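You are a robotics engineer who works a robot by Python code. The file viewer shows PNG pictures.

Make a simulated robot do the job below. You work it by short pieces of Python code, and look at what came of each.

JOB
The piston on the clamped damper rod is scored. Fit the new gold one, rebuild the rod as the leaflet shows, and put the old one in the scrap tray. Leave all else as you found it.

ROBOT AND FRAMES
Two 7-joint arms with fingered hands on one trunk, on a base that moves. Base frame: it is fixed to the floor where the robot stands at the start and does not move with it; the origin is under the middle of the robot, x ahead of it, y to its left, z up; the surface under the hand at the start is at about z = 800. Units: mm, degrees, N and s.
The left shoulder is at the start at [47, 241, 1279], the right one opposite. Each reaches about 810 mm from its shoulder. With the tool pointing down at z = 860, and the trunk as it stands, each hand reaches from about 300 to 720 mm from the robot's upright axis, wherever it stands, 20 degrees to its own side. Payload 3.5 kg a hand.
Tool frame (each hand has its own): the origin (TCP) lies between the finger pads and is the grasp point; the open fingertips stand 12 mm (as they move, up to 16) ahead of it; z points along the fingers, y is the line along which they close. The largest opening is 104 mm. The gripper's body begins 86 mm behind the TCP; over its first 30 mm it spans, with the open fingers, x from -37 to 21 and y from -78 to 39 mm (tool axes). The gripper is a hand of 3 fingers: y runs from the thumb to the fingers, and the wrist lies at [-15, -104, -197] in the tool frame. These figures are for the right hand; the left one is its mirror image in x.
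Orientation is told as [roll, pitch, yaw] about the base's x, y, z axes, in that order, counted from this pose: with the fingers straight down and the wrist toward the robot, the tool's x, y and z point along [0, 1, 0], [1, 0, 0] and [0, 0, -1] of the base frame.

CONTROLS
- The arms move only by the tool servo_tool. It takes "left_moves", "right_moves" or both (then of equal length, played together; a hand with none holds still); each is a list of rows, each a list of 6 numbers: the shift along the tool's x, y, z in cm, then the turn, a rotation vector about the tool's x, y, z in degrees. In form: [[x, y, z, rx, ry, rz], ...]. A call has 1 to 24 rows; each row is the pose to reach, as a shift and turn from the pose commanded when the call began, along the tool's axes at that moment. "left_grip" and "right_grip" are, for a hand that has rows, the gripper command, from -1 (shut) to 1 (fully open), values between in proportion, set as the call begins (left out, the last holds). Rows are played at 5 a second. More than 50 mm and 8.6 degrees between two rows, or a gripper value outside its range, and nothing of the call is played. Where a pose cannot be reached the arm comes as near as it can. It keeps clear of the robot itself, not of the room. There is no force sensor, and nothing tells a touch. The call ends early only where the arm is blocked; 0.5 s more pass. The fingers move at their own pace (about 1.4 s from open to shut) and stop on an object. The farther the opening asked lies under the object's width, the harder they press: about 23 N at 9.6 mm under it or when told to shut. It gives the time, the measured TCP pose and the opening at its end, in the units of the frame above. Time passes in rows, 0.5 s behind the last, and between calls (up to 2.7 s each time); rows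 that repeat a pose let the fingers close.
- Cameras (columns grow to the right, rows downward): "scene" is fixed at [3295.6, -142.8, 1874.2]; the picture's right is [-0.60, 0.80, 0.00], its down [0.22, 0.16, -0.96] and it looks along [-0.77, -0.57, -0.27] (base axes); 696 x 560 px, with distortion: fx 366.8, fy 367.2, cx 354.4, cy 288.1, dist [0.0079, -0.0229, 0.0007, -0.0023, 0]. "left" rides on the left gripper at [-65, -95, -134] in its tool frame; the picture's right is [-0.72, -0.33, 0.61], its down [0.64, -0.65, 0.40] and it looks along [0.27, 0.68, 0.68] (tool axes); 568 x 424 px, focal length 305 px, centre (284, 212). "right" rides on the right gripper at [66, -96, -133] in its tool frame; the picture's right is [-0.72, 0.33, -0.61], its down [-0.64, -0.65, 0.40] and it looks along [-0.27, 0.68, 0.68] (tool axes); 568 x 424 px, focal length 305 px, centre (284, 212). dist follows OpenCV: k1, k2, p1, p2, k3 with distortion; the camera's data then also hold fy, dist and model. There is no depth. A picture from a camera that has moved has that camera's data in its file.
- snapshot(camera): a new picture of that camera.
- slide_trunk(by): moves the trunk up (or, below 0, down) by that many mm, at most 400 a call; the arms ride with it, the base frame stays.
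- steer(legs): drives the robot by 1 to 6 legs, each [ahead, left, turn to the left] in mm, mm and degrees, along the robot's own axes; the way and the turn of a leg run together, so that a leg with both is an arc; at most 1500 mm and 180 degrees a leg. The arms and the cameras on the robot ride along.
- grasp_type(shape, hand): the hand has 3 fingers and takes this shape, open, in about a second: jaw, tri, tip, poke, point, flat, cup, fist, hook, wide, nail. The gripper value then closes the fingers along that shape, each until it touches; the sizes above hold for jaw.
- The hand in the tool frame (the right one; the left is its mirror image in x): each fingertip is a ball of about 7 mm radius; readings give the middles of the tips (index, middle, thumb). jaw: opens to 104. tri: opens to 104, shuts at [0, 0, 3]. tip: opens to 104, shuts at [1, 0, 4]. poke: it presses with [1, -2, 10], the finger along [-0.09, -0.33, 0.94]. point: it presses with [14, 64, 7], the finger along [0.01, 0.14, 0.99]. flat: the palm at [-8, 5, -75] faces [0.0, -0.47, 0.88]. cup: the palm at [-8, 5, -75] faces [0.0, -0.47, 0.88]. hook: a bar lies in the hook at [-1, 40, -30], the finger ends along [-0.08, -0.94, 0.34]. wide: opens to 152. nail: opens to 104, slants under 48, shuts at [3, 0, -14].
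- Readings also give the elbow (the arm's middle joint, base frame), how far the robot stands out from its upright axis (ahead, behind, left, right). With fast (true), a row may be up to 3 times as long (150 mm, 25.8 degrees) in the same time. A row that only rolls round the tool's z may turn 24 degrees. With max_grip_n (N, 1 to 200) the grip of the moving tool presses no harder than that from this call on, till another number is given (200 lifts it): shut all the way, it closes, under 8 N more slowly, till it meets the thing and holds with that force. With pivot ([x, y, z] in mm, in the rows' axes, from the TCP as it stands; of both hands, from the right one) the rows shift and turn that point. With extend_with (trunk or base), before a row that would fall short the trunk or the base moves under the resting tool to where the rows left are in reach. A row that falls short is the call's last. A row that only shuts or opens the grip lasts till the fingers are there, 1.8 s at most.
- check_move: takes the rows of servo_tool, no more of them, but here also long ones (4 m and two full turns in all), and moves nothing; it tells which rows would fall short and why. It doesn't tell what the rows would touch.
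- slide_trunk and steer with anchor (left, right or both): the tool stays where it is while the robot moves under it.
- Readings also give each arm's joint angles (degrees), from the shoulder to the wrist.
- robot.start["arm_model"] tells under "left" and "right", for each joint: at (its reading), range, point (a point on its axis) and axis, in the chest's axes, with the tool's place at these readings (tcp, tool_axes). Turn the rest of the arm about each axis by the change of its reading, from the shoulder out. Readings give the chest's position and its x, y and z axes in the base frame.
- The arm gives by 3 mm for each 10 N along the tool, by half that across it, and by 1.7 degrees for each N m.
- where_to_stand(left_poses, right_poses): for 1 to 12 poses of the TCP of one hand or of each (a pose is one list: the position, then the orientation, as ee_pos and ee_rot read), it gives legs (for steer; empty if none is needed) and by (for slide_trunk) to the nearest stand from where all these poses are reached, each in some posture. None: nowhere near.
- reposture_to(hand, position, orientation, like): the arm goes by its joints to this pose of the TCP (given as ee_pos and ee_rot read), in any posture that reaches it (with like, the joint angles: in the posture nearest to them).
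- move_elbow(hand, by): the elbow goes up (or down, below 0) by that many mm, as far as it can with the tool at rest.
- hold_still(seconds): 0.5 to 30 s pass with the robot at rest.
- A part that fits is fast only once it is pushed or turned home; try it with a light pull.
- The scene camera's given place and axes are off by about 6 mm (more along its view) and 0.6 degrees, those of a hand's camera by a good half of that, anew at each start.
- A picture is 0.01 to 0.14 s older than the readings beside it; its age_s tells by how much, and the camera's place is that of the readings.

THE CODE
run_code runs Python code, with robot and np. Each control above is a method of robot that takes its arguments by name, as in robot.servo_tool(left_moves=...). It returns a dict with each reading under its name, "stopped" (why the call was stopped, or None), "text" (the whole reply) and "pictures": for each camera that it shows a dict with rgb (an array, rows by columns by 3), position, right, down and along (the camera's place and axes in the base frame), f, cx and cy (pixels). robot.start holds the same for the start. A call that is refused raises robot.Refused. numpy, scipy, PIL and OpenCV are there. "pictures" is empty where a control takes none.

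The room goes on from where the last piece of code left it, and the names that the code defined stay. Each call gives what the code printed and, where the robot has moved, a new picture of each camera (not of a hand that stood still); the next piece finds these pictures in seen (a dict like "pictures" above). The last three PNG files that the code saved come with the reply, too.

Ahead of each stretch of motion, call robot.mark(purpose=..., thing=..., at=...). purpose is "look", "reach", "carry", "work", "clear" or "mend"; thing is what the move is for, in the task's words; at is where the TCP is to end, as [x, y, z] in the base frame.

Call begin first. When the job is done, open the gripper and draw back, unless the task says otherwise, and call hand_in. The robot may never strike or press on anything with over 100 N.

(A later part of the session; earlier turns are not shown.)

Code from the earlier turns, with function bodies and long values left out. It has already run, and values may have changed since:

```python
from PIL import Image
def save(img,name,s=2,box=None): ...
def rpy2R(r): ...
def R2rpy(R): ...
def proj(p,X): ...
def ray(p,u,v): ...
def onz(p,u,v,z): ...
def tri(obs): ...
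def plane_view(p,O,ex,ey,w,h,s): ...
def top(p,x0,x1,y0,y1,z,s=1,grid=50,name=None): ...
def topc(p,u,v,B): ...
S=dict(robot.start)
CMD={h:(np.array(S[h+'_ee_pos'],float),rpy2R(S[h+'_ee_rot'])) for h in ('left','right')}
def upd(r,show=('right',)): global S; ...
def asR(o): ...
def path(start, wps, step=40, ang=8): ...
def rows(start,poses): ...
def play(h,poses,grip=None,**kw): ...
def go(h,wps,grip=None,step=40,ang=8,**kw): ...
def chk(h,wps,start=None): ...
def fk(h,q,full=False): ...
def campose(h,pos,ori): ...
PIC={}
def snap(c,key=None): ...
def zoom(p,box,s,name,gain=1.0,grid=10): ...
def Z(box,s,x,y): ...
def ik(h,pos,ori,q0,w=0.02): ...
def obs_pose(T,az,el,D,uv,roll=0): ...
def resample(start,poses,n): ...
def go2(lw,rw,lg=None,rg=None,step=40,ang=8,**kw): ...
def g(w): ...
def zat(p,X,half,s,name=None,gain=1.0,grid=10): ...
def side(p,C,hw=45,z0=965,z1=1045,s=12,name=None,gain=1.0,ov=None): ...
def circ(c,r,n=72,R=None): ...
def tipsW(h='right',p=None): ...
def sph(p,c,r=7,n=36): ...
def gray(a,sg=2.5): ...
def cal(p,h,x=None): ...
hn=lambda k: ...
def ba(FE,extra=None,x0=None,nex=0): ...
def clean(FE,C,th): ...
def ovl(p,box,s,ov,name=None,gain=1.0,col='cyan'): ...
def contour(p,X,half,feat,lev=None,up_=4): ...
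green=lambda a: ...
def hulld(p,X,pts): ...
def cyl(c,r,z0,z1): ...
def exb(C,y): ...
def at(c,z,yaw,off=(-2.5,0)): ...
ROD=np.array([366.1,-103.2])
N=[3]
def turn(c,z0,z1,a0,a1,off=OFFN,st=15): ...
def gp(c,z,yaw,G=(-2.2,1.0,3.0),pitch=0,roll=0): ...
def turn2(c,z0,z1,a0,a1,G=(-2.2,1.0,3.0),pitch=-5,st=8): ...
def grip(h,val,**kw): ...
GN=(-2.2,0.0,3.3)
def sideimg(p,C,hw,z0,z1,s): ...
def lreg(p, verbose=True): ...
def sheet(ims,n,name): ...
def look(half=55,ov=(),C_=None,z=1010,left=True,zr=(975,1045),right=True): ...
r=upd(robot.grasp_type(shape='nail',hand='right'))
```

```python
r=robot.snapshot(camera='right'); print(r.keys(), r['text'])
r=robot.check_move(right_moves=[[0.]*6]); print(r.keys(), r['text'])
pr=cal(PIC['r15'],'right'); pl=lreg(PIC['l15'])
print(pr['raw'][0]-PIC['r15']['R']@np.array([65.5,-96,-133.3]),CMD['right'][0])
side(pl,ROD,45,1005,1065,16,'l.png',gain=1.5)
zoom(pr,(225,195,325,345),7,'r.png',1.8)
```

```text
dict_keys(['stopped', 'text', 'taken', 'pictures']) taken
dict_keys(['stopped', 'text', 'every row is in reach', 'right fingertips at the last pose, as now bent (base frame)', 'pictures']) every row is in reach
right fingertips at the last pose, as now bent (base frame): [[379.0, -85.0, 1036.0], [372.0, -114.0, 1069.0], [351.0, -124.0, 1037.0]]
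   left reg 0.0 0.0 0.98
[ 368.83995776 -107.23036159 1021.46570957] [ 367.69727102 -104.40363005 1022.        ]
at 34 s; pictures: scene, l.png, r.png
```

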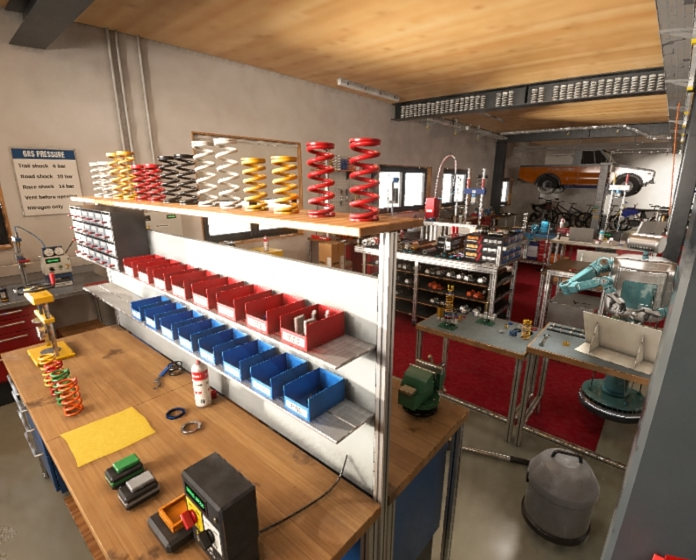

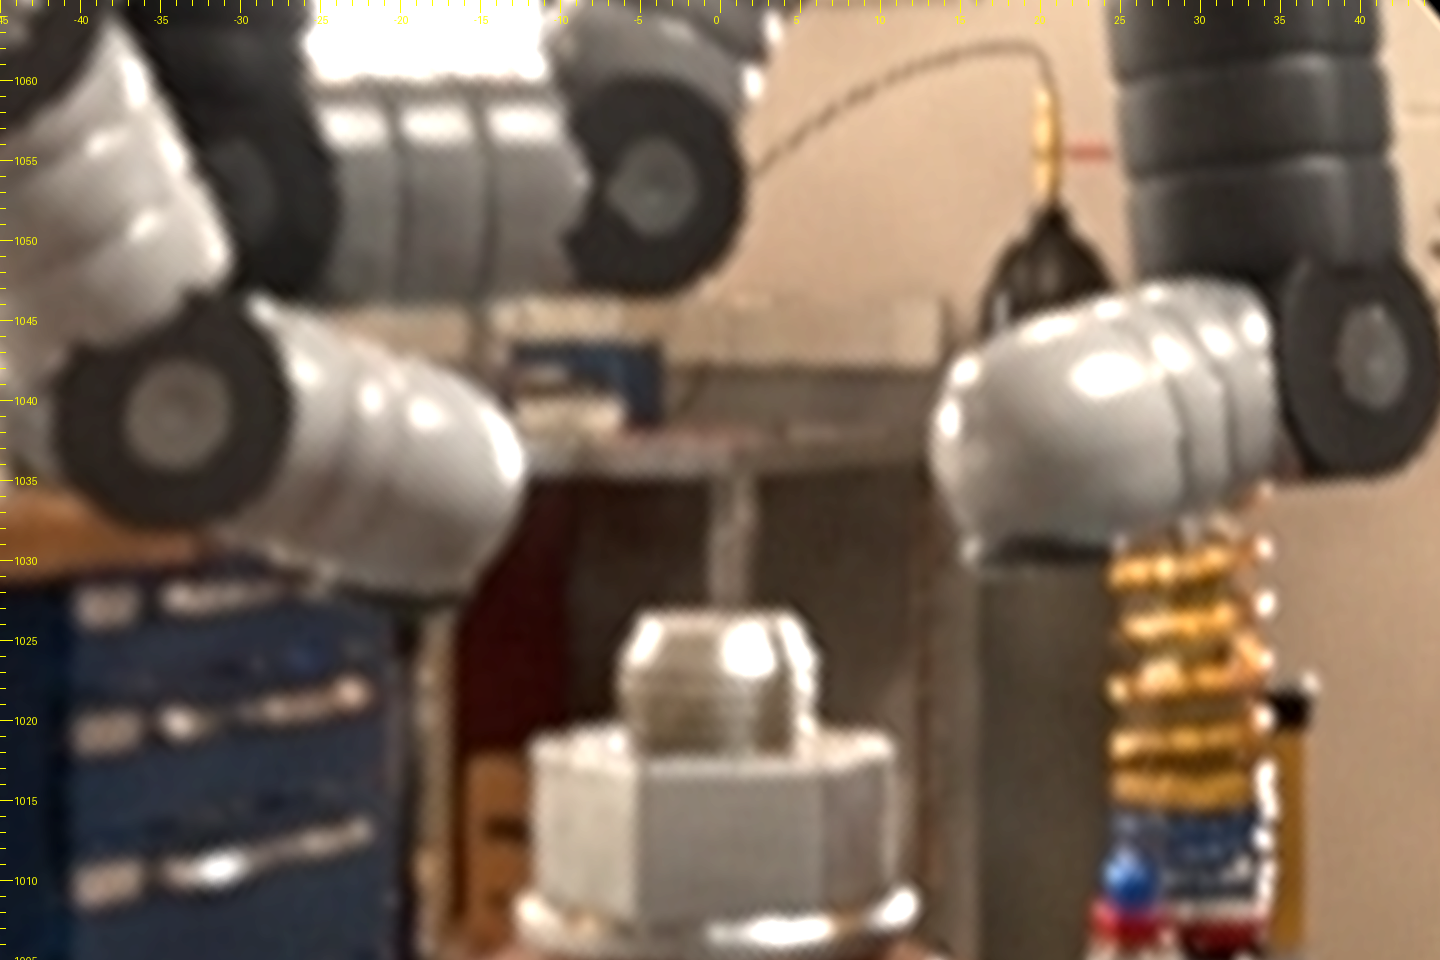

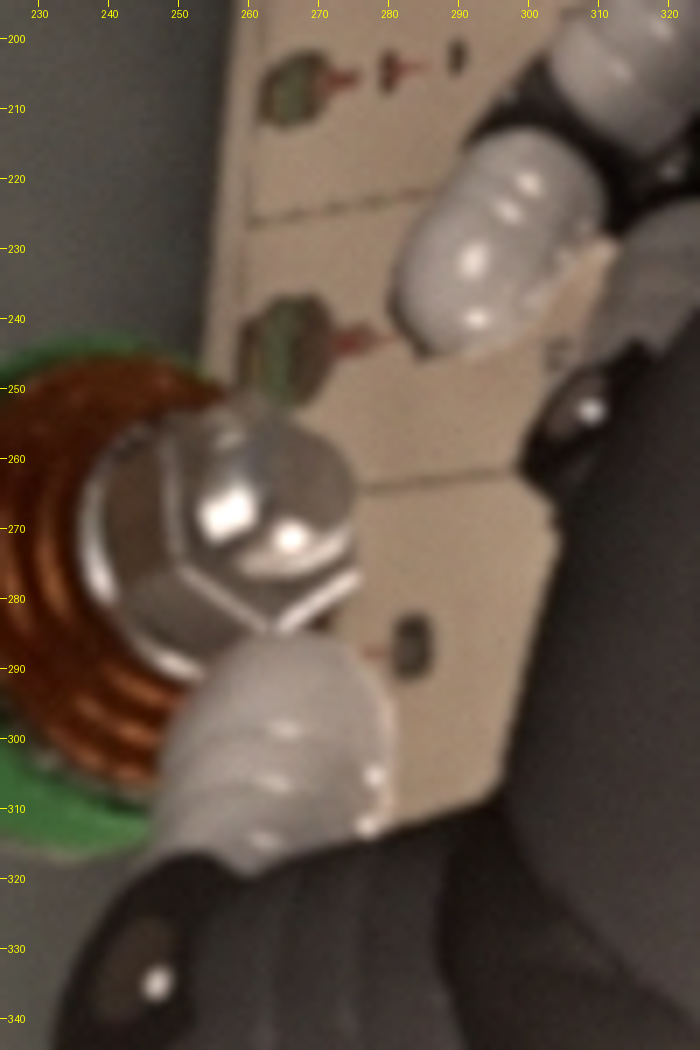

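```python
def state(h='right'):
    r=robot.check_move(**{h+'_moves':[[0.]*6]}); return np.array(r[h+' fingertips at the last pose, as now bent (base frame)'])
GL=np.array([2.0,-1.3,-6.5])   # nail-plane centre in the tool frame
robot.mark(purpose="reach",thing="nut on the damper rod",at=list(gp(ROD,1005,53,GL)[0]))
go('right',[gp(ROD,1005.0,53,GL)+(9,)])
look()
```

```text
right t 35.4 stop None pos [368.5, -102.5, 998.0] rot [0.0, 0.1, 53.1] w 32.6 q [40.2, 43.0, -47.6, 132.6, 51.4, -77.3, 15.0]
   err [ 0.   0.9 -0.5] [-0.1  0.1  0.1]
   left reg -0.17 0.0 0.98
pic 16 tcp [368.5, -102.5, 998.0] [0.0, 0.1, 53.1] w 32.6 tips [[1.9, 24.2, -14.0], [-9.9, -4.0, -47.4], [1.1, -24.6, -14.3]] 
  world [[381.5, -82.0, 1012.0], [374.1, -111.6, 1045.4], [352.9, -121.5, 1012.3]]
at 35 s; pictures: scene, right, v.png
```

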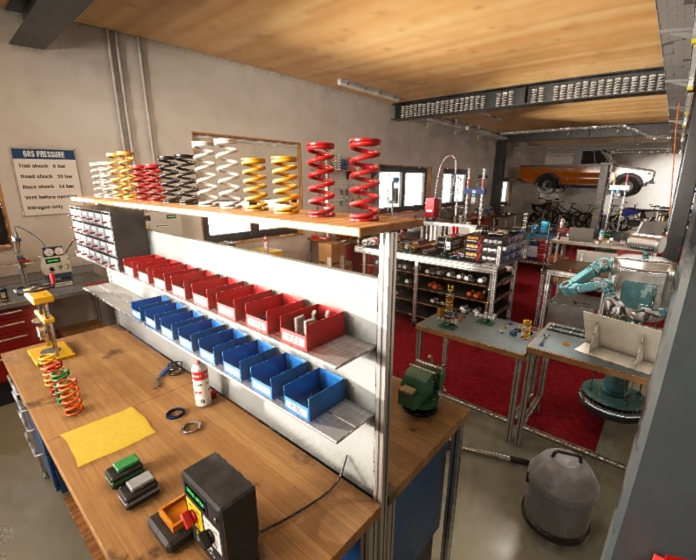

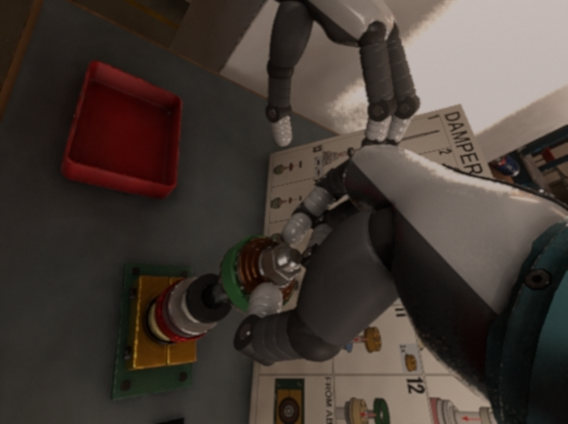

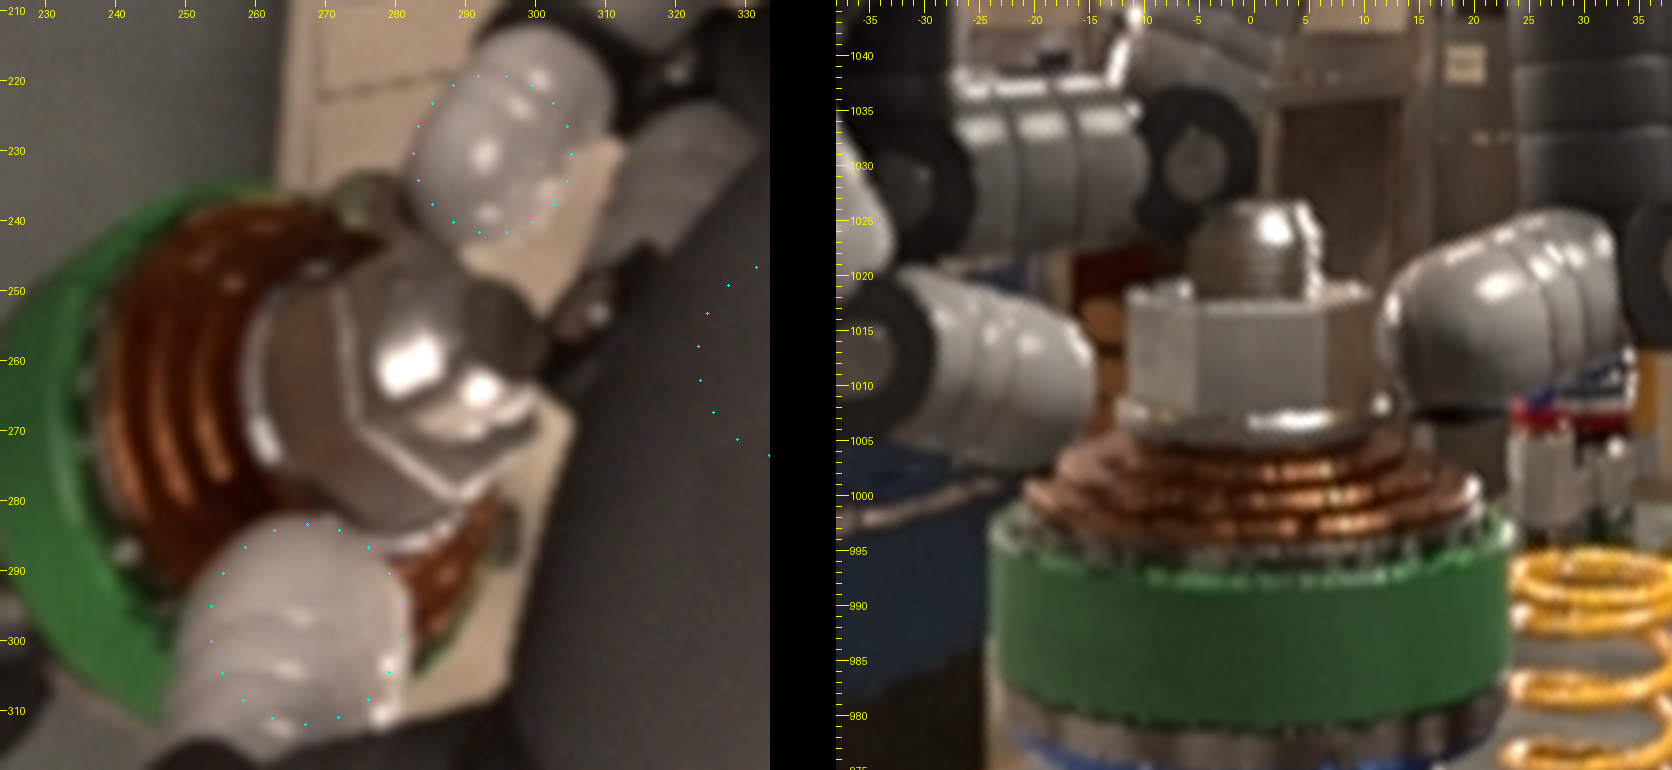

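```python
robot.mark(purpose="work",thing="nut on the damper rod",at=list(gp(ROD,1010,53,GL)[0]))
grip('right',-1,max_grip_n=5)
look(); Image.open('v.png').save('v0.png')
go('right',[gp(ROD,1010.0,53,GL)+(3,)])
look()
```

```text
right t 36.7 stop None pos [367.4, -104.3, 999.3] rot [0.0, 0.1, 53.1] w 19.7 q [40.2, 43.1, -47.5, 132.7, 51.5, -77.3, 15.0]
   tips [[3.2, 17.4, -12.7], [-9.9, -4.0, -47.4], [1.8, -16.8, -14.5]] [[375.3, -88.4, 1012.0], [373.0, -113.4, 1046.7], [355.9, -116.6, 1013.8]]
   left reg -0.33 0.0 0.97
pic 17 tcp [367.4, -104.3, 999.3] [0.0, 0.1, 53.1] w 19.7 tips [[3.2, 17.4, -12.7], [-9.9, -4.0, -47.4], [1.8, -16.8, -14.5]] 
  world [[375.3, -88.4, 1012.0], [373.0, -113.4, 1046.7], [355.9, -116.6, 1013.8]]
right t 37.6 stop None pos [368.6, -103.1, 1003.4] rot [0.0, 0.1, 53.1] w 15.6 q [40.8, 43.0, -47.2, 132.9, 52.1, -78.0, 15.3]
   err [ 0.1  0.3 -0.1] [-0.1  0.1  0.1]
   left reg 0.0 0.0 0.99
pic 18 tcp [368.6, -103.1, 1003.4] [0.0, 0.1, 53.1] w 15.6 tips [[2.4, 14.7, -13.6], [-8.8, -4.8, -53.8], [3.0, -15.1, -15.2]] 
  world [[375.5, -89.9, 1017.0], [372.8, -112.1, 1057.2], [357.2, -113.4, 1018.6]]
at 38 s; pictures: scene, right, v0.png, v.png
```

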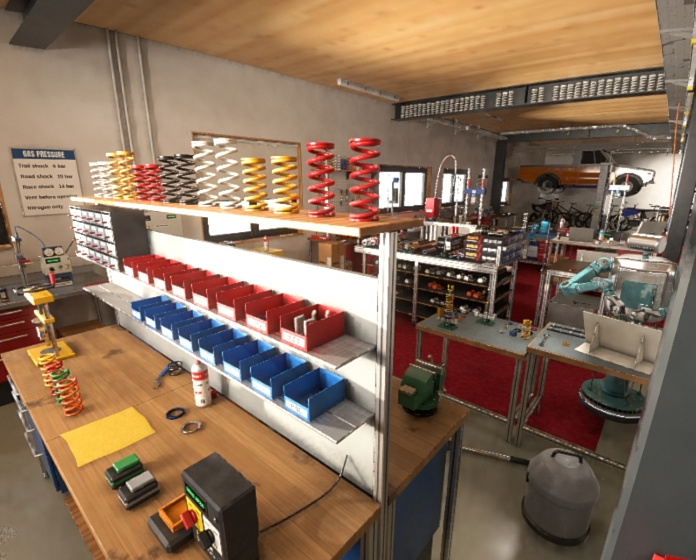

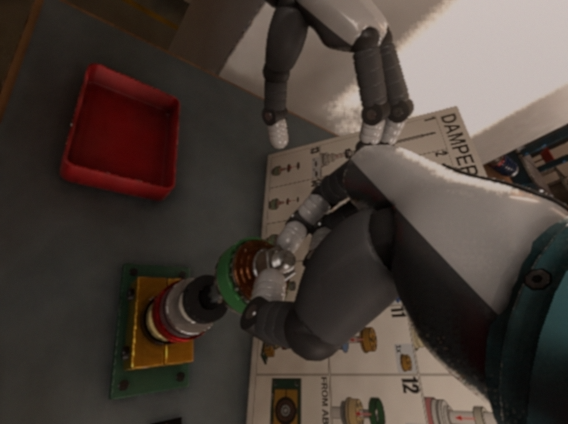

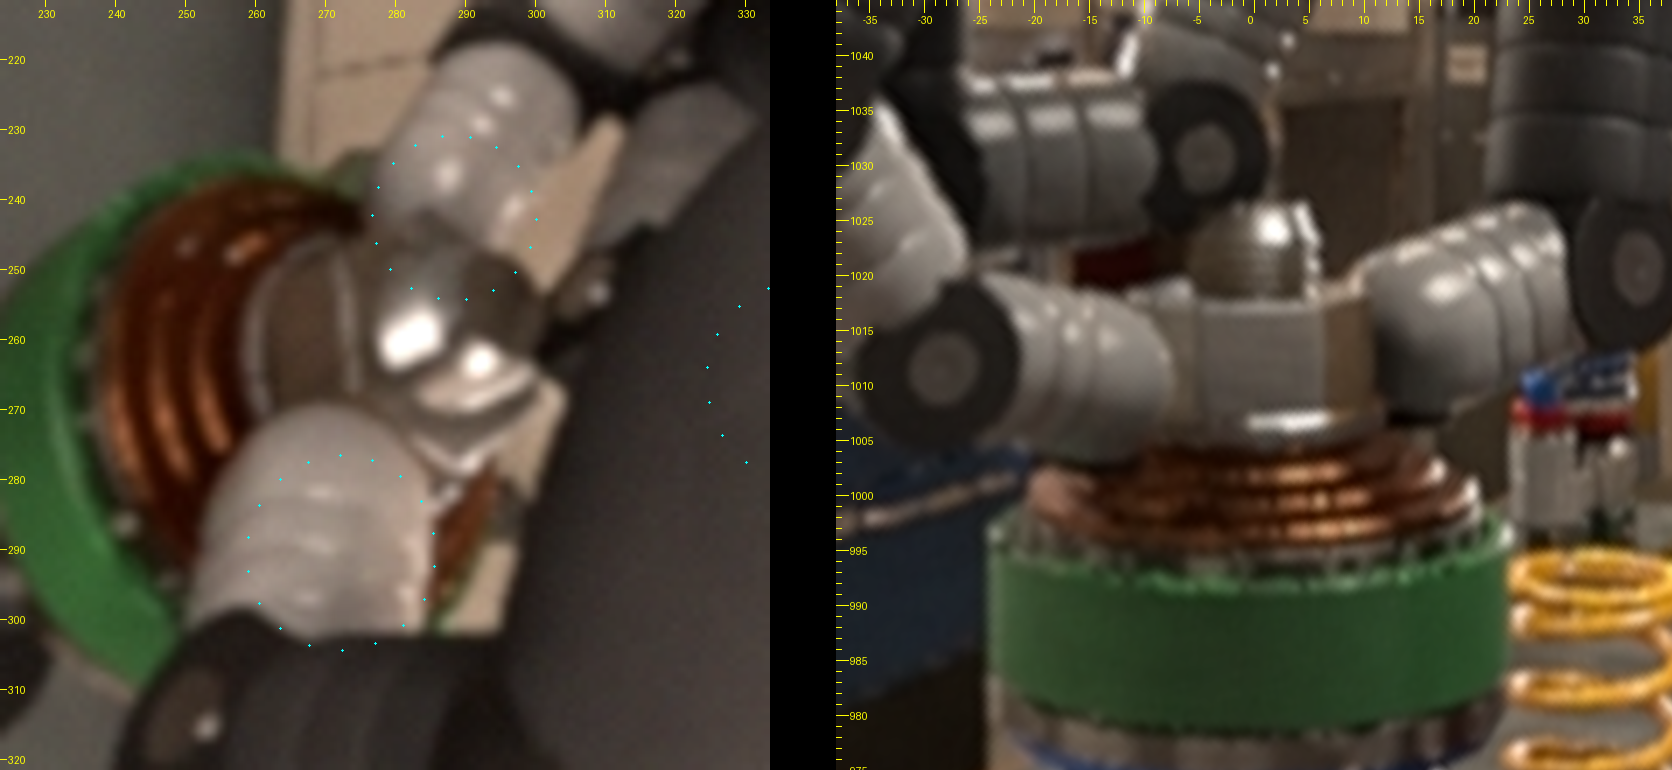

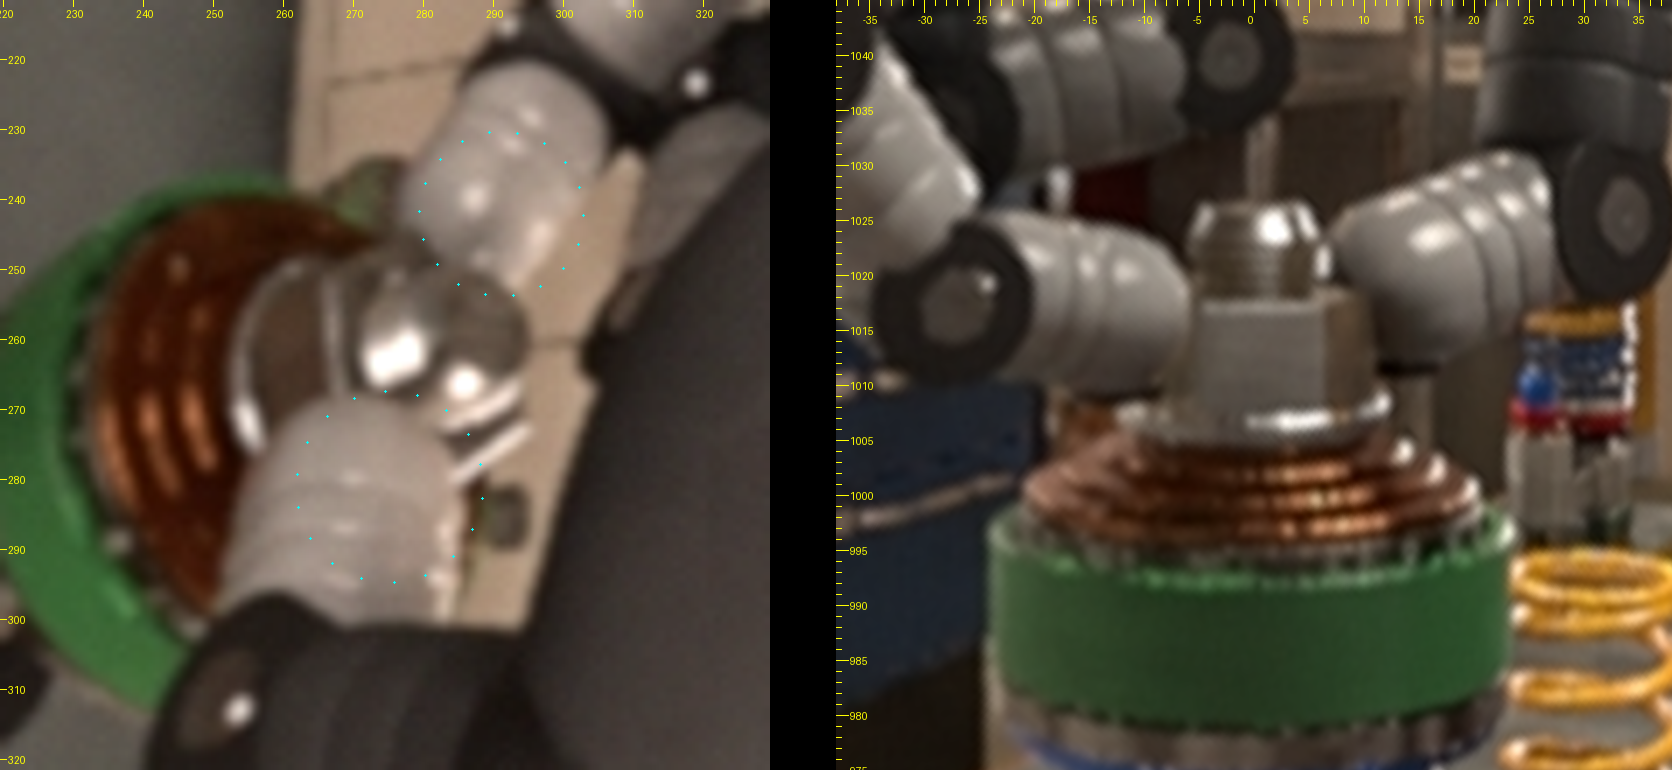

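```python
def hexview(p,z=1018.2,name=None,s=14):
    return top(p,ROD[0]-22,ROD[0]+22,ROD[1]-22,ROD[1]+22,z,s,grid=10).point(lambda v:min(255,v*1.8))
GL=np.array([2.4,-0.6,-6.5])
ps=[(lambda a:(a[0],rpy2R(a[1])))(gp(ROD,1008.6,53,GL))]+turn2(ROD,1008.6,1008.8,53,143,GL,0,st=15)
robot.mark(purpose="work",thing="nut on the damper rod",at=list(ps[-1][0]))
play('right',ps)
o=look(); hexview(o[0]).save('a.png')
```

```text
right t 39.5 stop None pos [366.2, -102.8, 1002.7] rot [-0.1, -0.3, 143.1] w 15.2 q [60.1, 28.4, -57.3, 96.7, 99.0, -101.4, -78.4]
   err [-0.9 -1.9  0.4] [0.3 0.2 0.1]
   left reg -0.17 0.0 0.98
pic 19 tcp [366.2, -102.8, 1002.7] [-0.1, -0.3, 143.1] w 15.2 tips [[2.4, 14.7, -13.6], [-8.8, -2.5, -56.1], [4.3, -14.9, -14.6]] 
  world [[353.0, -96.0, 1016.4], [373.7, -97.5, 1058.8], [375.6, -115.3, 1017.2]]
at 40 s; pictures: scene, right, v.png, a.png
```

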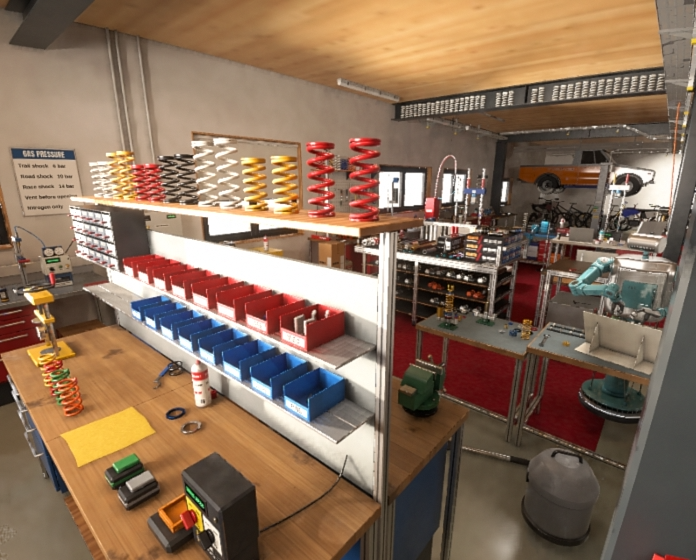

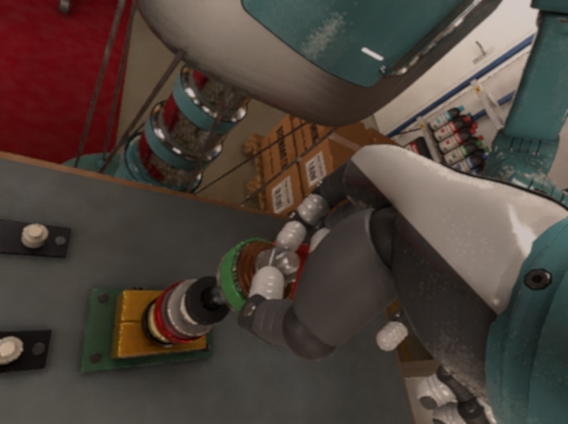

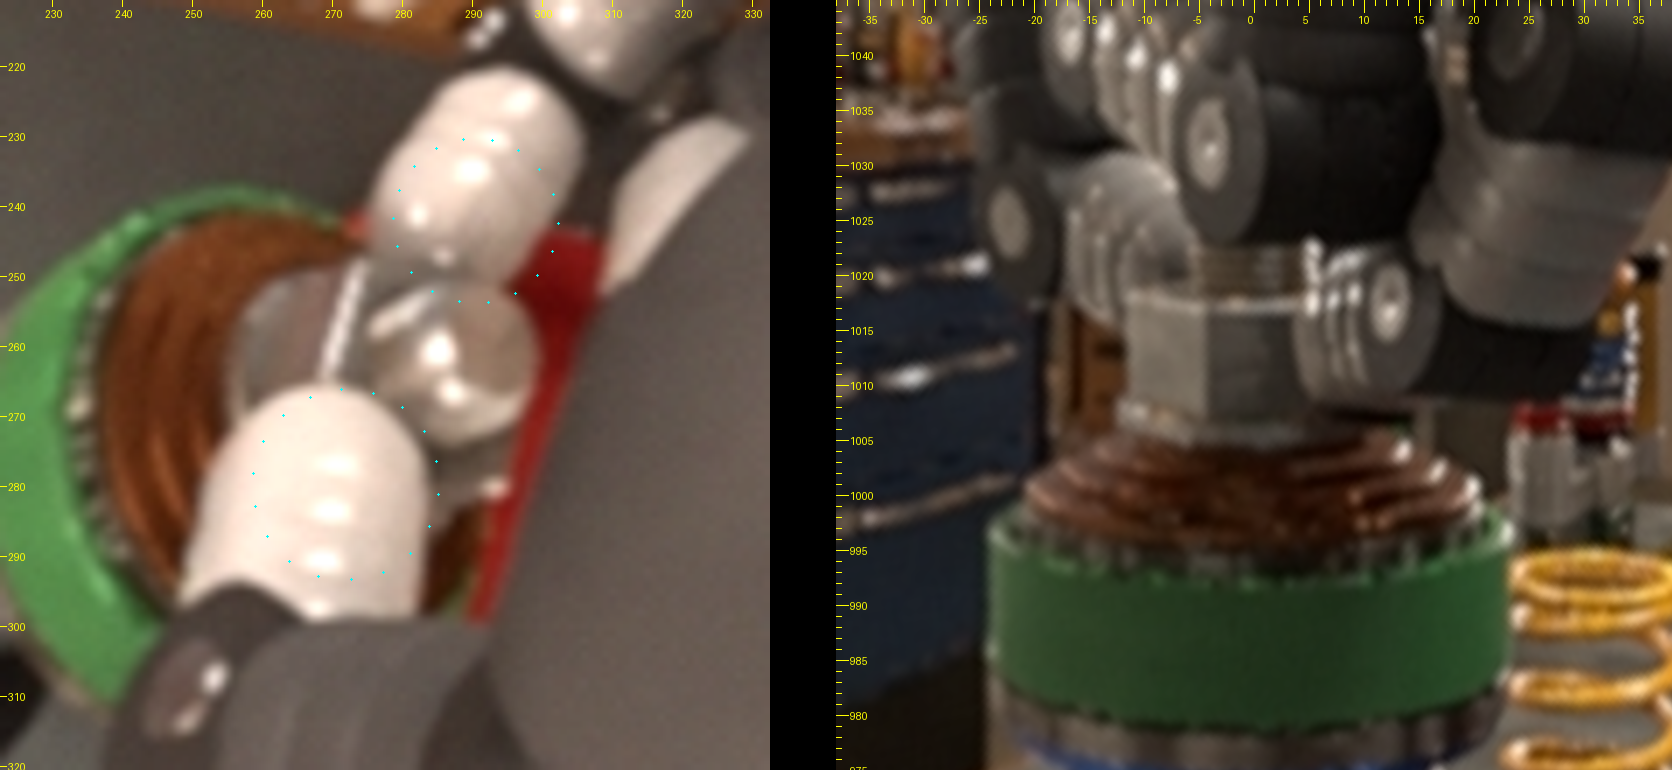

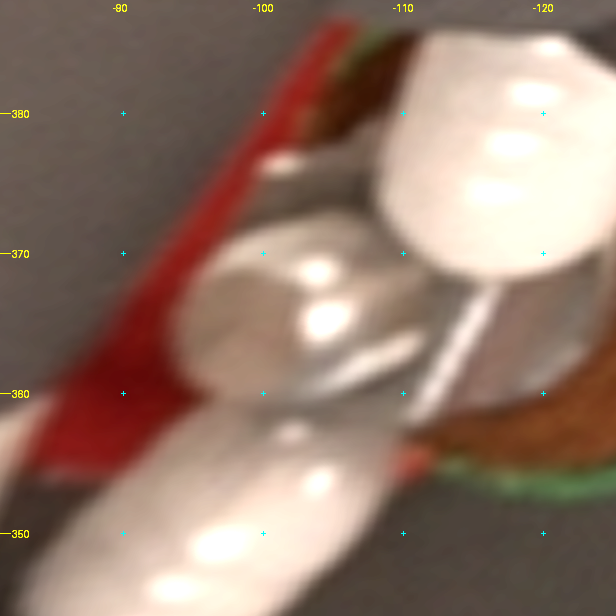

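```python
robot.mark(purpose="work",thing="nut on the damper rod",at=list(gp(ROD,1009,30,GL)[0]))
grip('right',g(27),max_grip_n=200)
play('right',turn2(ROD,1009,1009,143,30,GL,0,st=20))
o=look(); Image.open('v.png').save('v0.png')
grip('right',-1,max_grip_n=16)
o=look()
```

```text
right t 40.9 stop None pos [366.4, -102.6, 1002.5] rot [0.0, -0.1, 142.9] w 26.4 q [60.1, 28.4, -57.3, 96.8, 98.9, -101.3, -78.2]
   tips [[3.0, 21.5, -12.6], [-9.3, -4.3, -47.8], [2.2, -20.8, -15.1]] [[347.5, -92.0, 1015.1], [375.5, -97.8, 1050.3], [381.7, -116.9, 1017.6]]
right t 42.6 stop None pos [367.1, -104.6, 1003.1] rot [0.2, -0.2, 29.8] w 26.4 q [39.4, 39.3, -50.8, 138.8, 33.6, -89.7, 41.6]
   err [-0.7  0.4  0.6] [ 0.3 -0.1 -0.2]
   left reg 0.0 0.0 0.99
pic 20 tcp [367.1, -104.6, 1003.1] [0.2, -0.2, 29.8] w 26.4 tips [[3.0, 21.5, -12.6], [-9.0, -3.1, -46.9], [2.2, -20.8, -15.1]] 
  world [[384.2, -91.4, 1015.8], [368.8, -114.2, 1050.0], [347.9, -113.1, 1018.1]]
right t 43.9 stop None pos [367.4, -104.2, 1003.9] rot [0.2, -0.1, 30.0] w 16.5 q [39.7, 39.2, -50.8, 138.7, 33.8, -89.9, 41.4]
   tips [[3.7, 16.1, -12.9], [-8.6, -4.1, -53.1], [2.1, -16.0, -14.7]] [[379.5, -93.0, 1016.8], [368.2, -113.9, 1057.0], [352.5, -110.4, 1018.6]]
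   left reg 0.17 0.0 0.99
pic 21 tcp [367.4, -104.2, 1003.9] [0.2, -0.1, 30.0] w 16.5 tips [[3.7, 16.1, -12.9], [-8.6, -4.1, -53.1], [2.1, -16.0, -14.7]] 
  world [[379.5, -93.0, 1016.8], [368.2, -113.9, 1057.0], [352.5, -110.4, 1018.6]]
at 44 s; pictures: scene, right, v0.png, v.png
```

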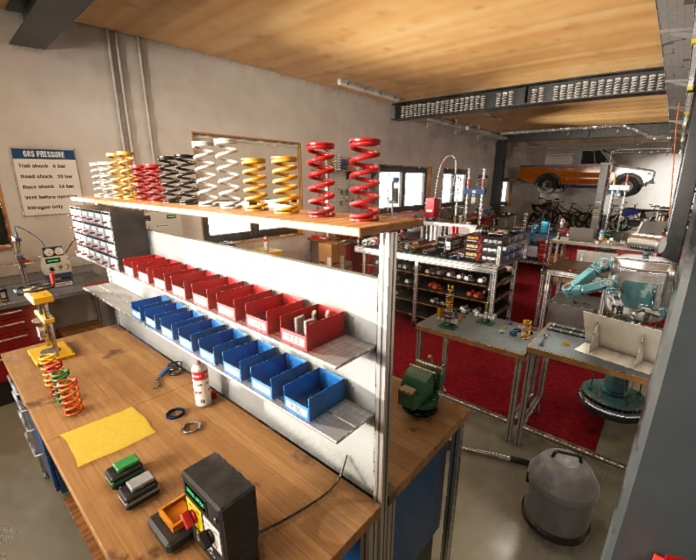

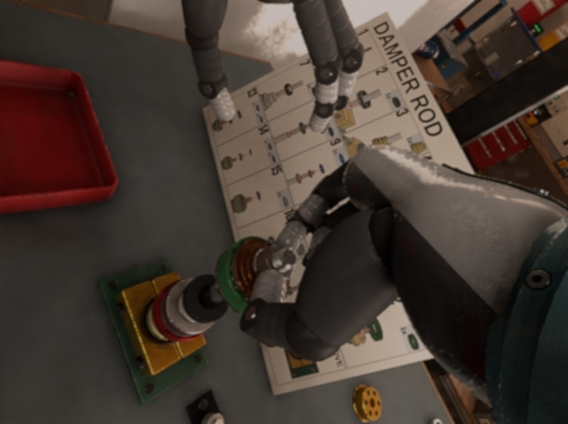

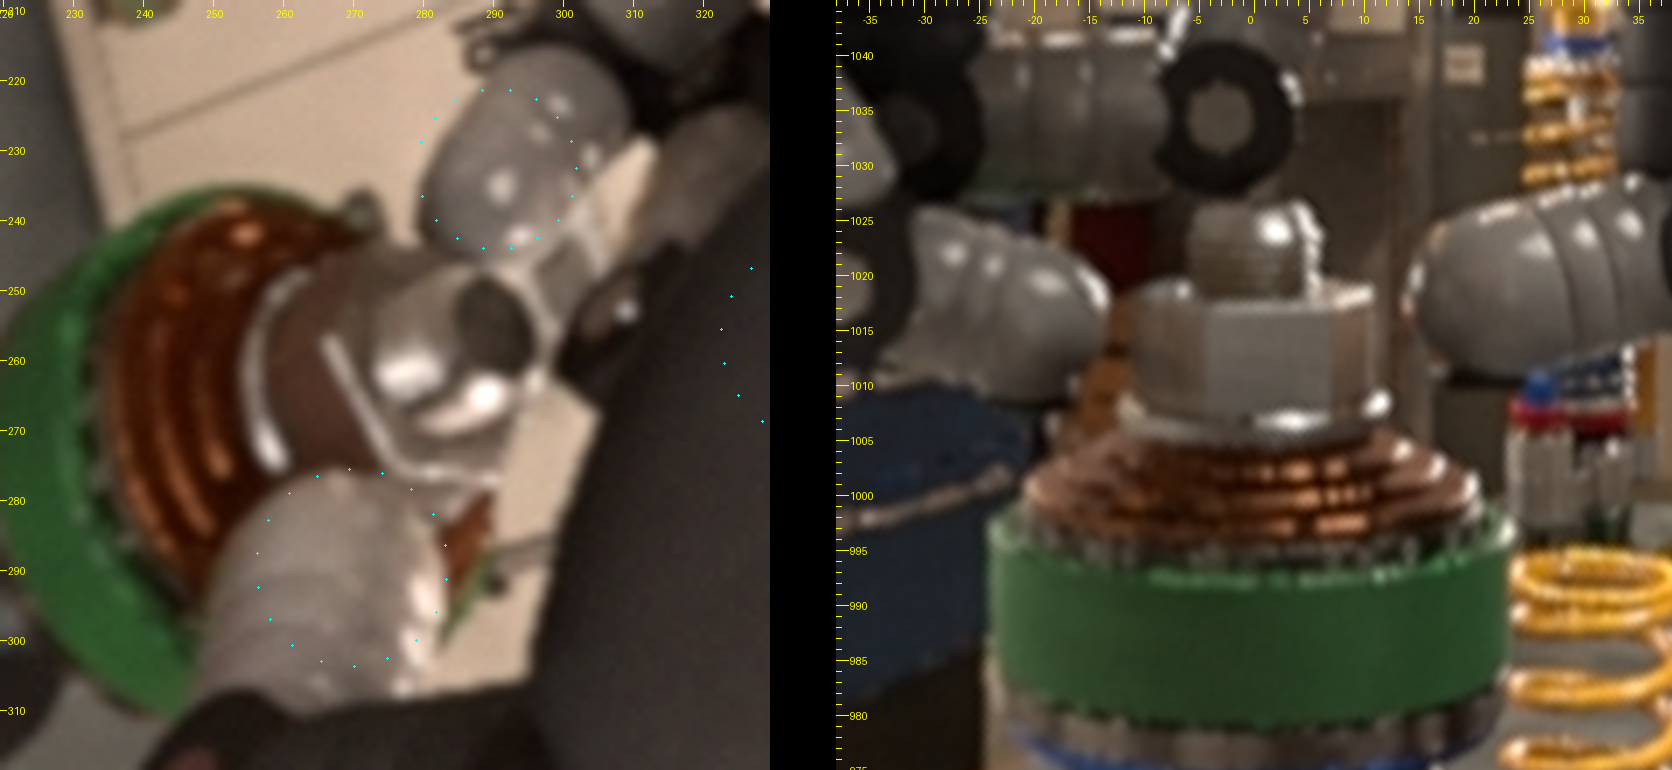

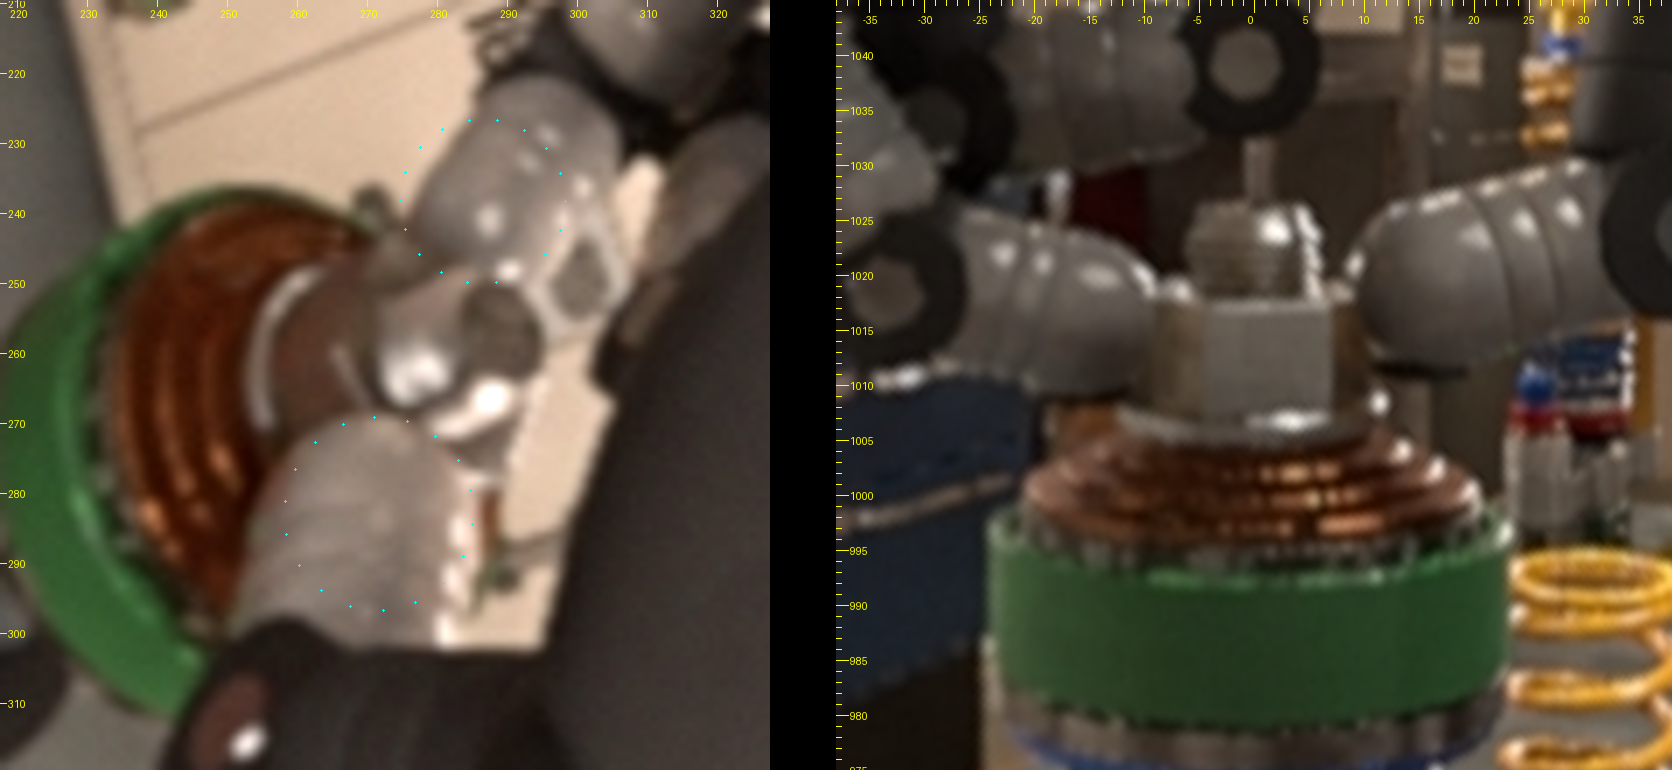

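```python
robot.mark(purpose="work",thing="nut on the damper rod",at=list(gp(ROD,1008.5,120,GL)[0]))
play('right',turn2(ROD,1008.5,1008.5,30,60,GL,0,st=10))
o=look(); Image.open('v.png').save('v0.png')
play('right',turn2(ROD,1008.5,1008.7,60,130,GL,0,st=12))
o=look()
```

```text
right t 44.9 stop None pos [368.6, -103.9, 1002.4] rot [-0.3, -0.3, 59.8] w 14.3 q [43.9, 45.4, -50.1, 130.9, 57.8, -73.4, 8.6]
   err [ 0.1 -0.   0.4] [ 0.1 -0.4 -0.2]
   left reg 0.17 0.17 0.98
pic 22 tcp [368.6, -103.9, 1002.4] [-0.3, -0.3, 59.8] w 14.3 tips [[4.3, 13.9, -14.7], [-8.8, -1.6, -58.2], [4.4, -13.8, -16.6]] 
  world [[371.8, -89.8, 1017.1], [375.0, -109.8, 1060.6], [357.7, -113.6, 1018.9]]
right t 46.7 stop None pos [363.1, -101.8, 1003.7] rot [0.2, -0.2, 130.3] w 9.1 q [58.5, 32.8, -57.0, 102.0, 98.0, -93.3, -67.5]
   err [-4.5 -0.6  1.5] [0.  0.3 0.3]
   left reg -1.0 -0.33 0.96
pic 23 tcp [363.1, -101.8, 1003.7] [0.2, -0.2, 130.3] w 9.1 tips [[5.2, 11.3, -13.8], [-8.8, -1.6, -58.2], [8.4, -11.7, -16.1]] 
  world [[351.9, -96.6, 1017.6], [371.1, -97.4, 1061.9], [364.3, -116.2, 1019.8]]
at 47 s; pictures: scene, right, v0.png, v.png
```

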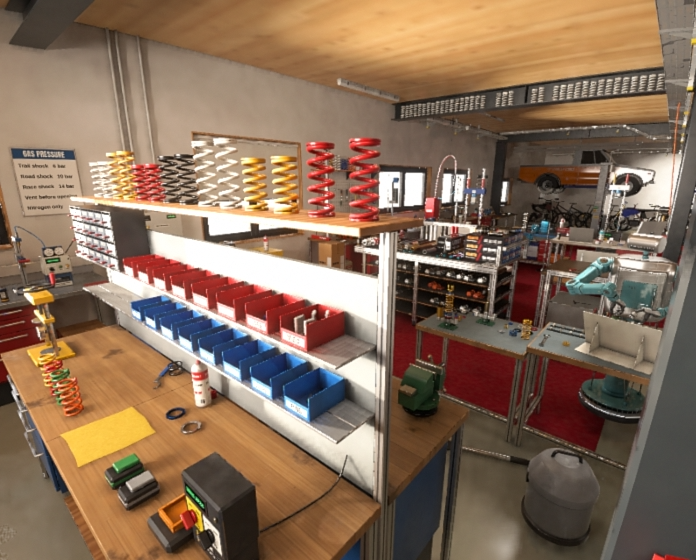

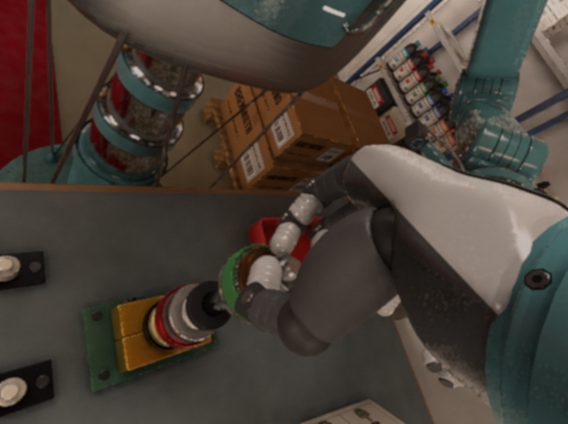

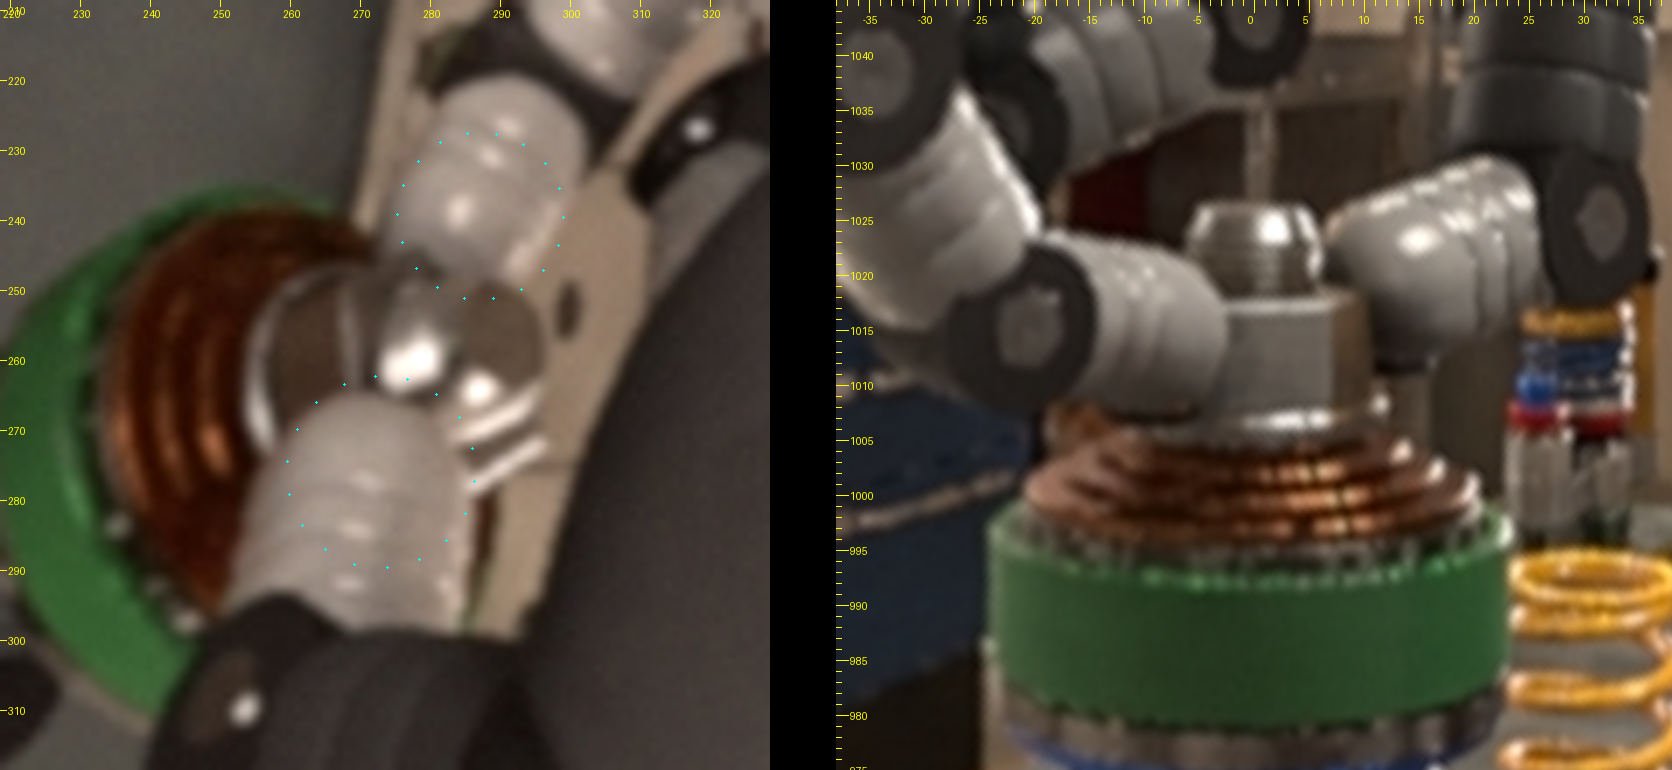

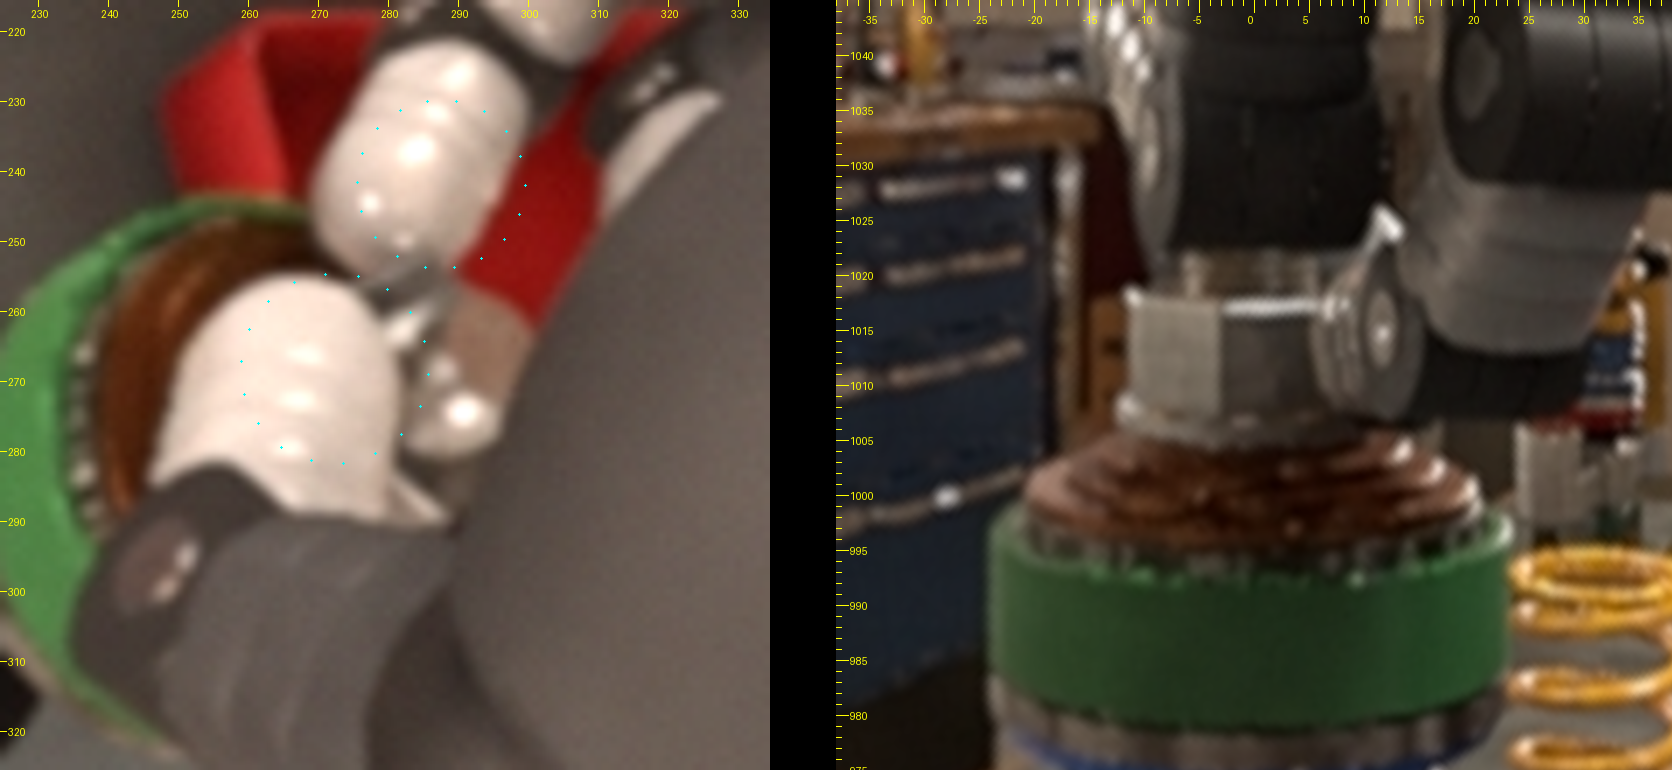

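```python
robot.mark(purpose="mend",thing="nut on the damper rod",at=list(CMD['right'][0]))
grip('right',g(34),max_grip_n=200)
p=cal(PIC['r0'],'right')
a=top(p,460,730,-520,-430,806,5,grid=10).point(lambda v:min(255,v*1.6))
b=top(p,530,630,-395,-300,816,8,grid=10).point(lambda v:min(255,v*1.6))
sheet([a,b],2,'a.png')
o=look()
```

```text
right t 47.8 stop None pos [366.7, -102.2, 1002.1] rot [0.0, 0.0, 130.2] w 35.7 q [58.7, 32.6, -56.9, 101.4, 97.9, -93.3, -67.8]
   tips [[2.6, 24.8, -14.6], [-8.8, -3.5, -47.1], [2.6, -25.4, -14.9]] [[348.7, -84.9, 1016.7], [375.7, -99.2, 1049.2], [381.1, -123.3, 1017.0]]
   left reg 0.17 0.0 0.97
pic 24 tcp [366.7, -102.2, 1002.1] [0.0, 0.0, 130.2] w 35.7 tips [[2.6, 24.8, -14.6], [-8.8, -3.5, -47.1], [2.6, -25.4, -14.9]] 
  world [[348.7, -84.9, 1016.7], [375.7, -99.2, 1049.2], [381.1, -123.3, 1017.0]]
at 48 s; pictures: scene, right, a.png, v.png
```

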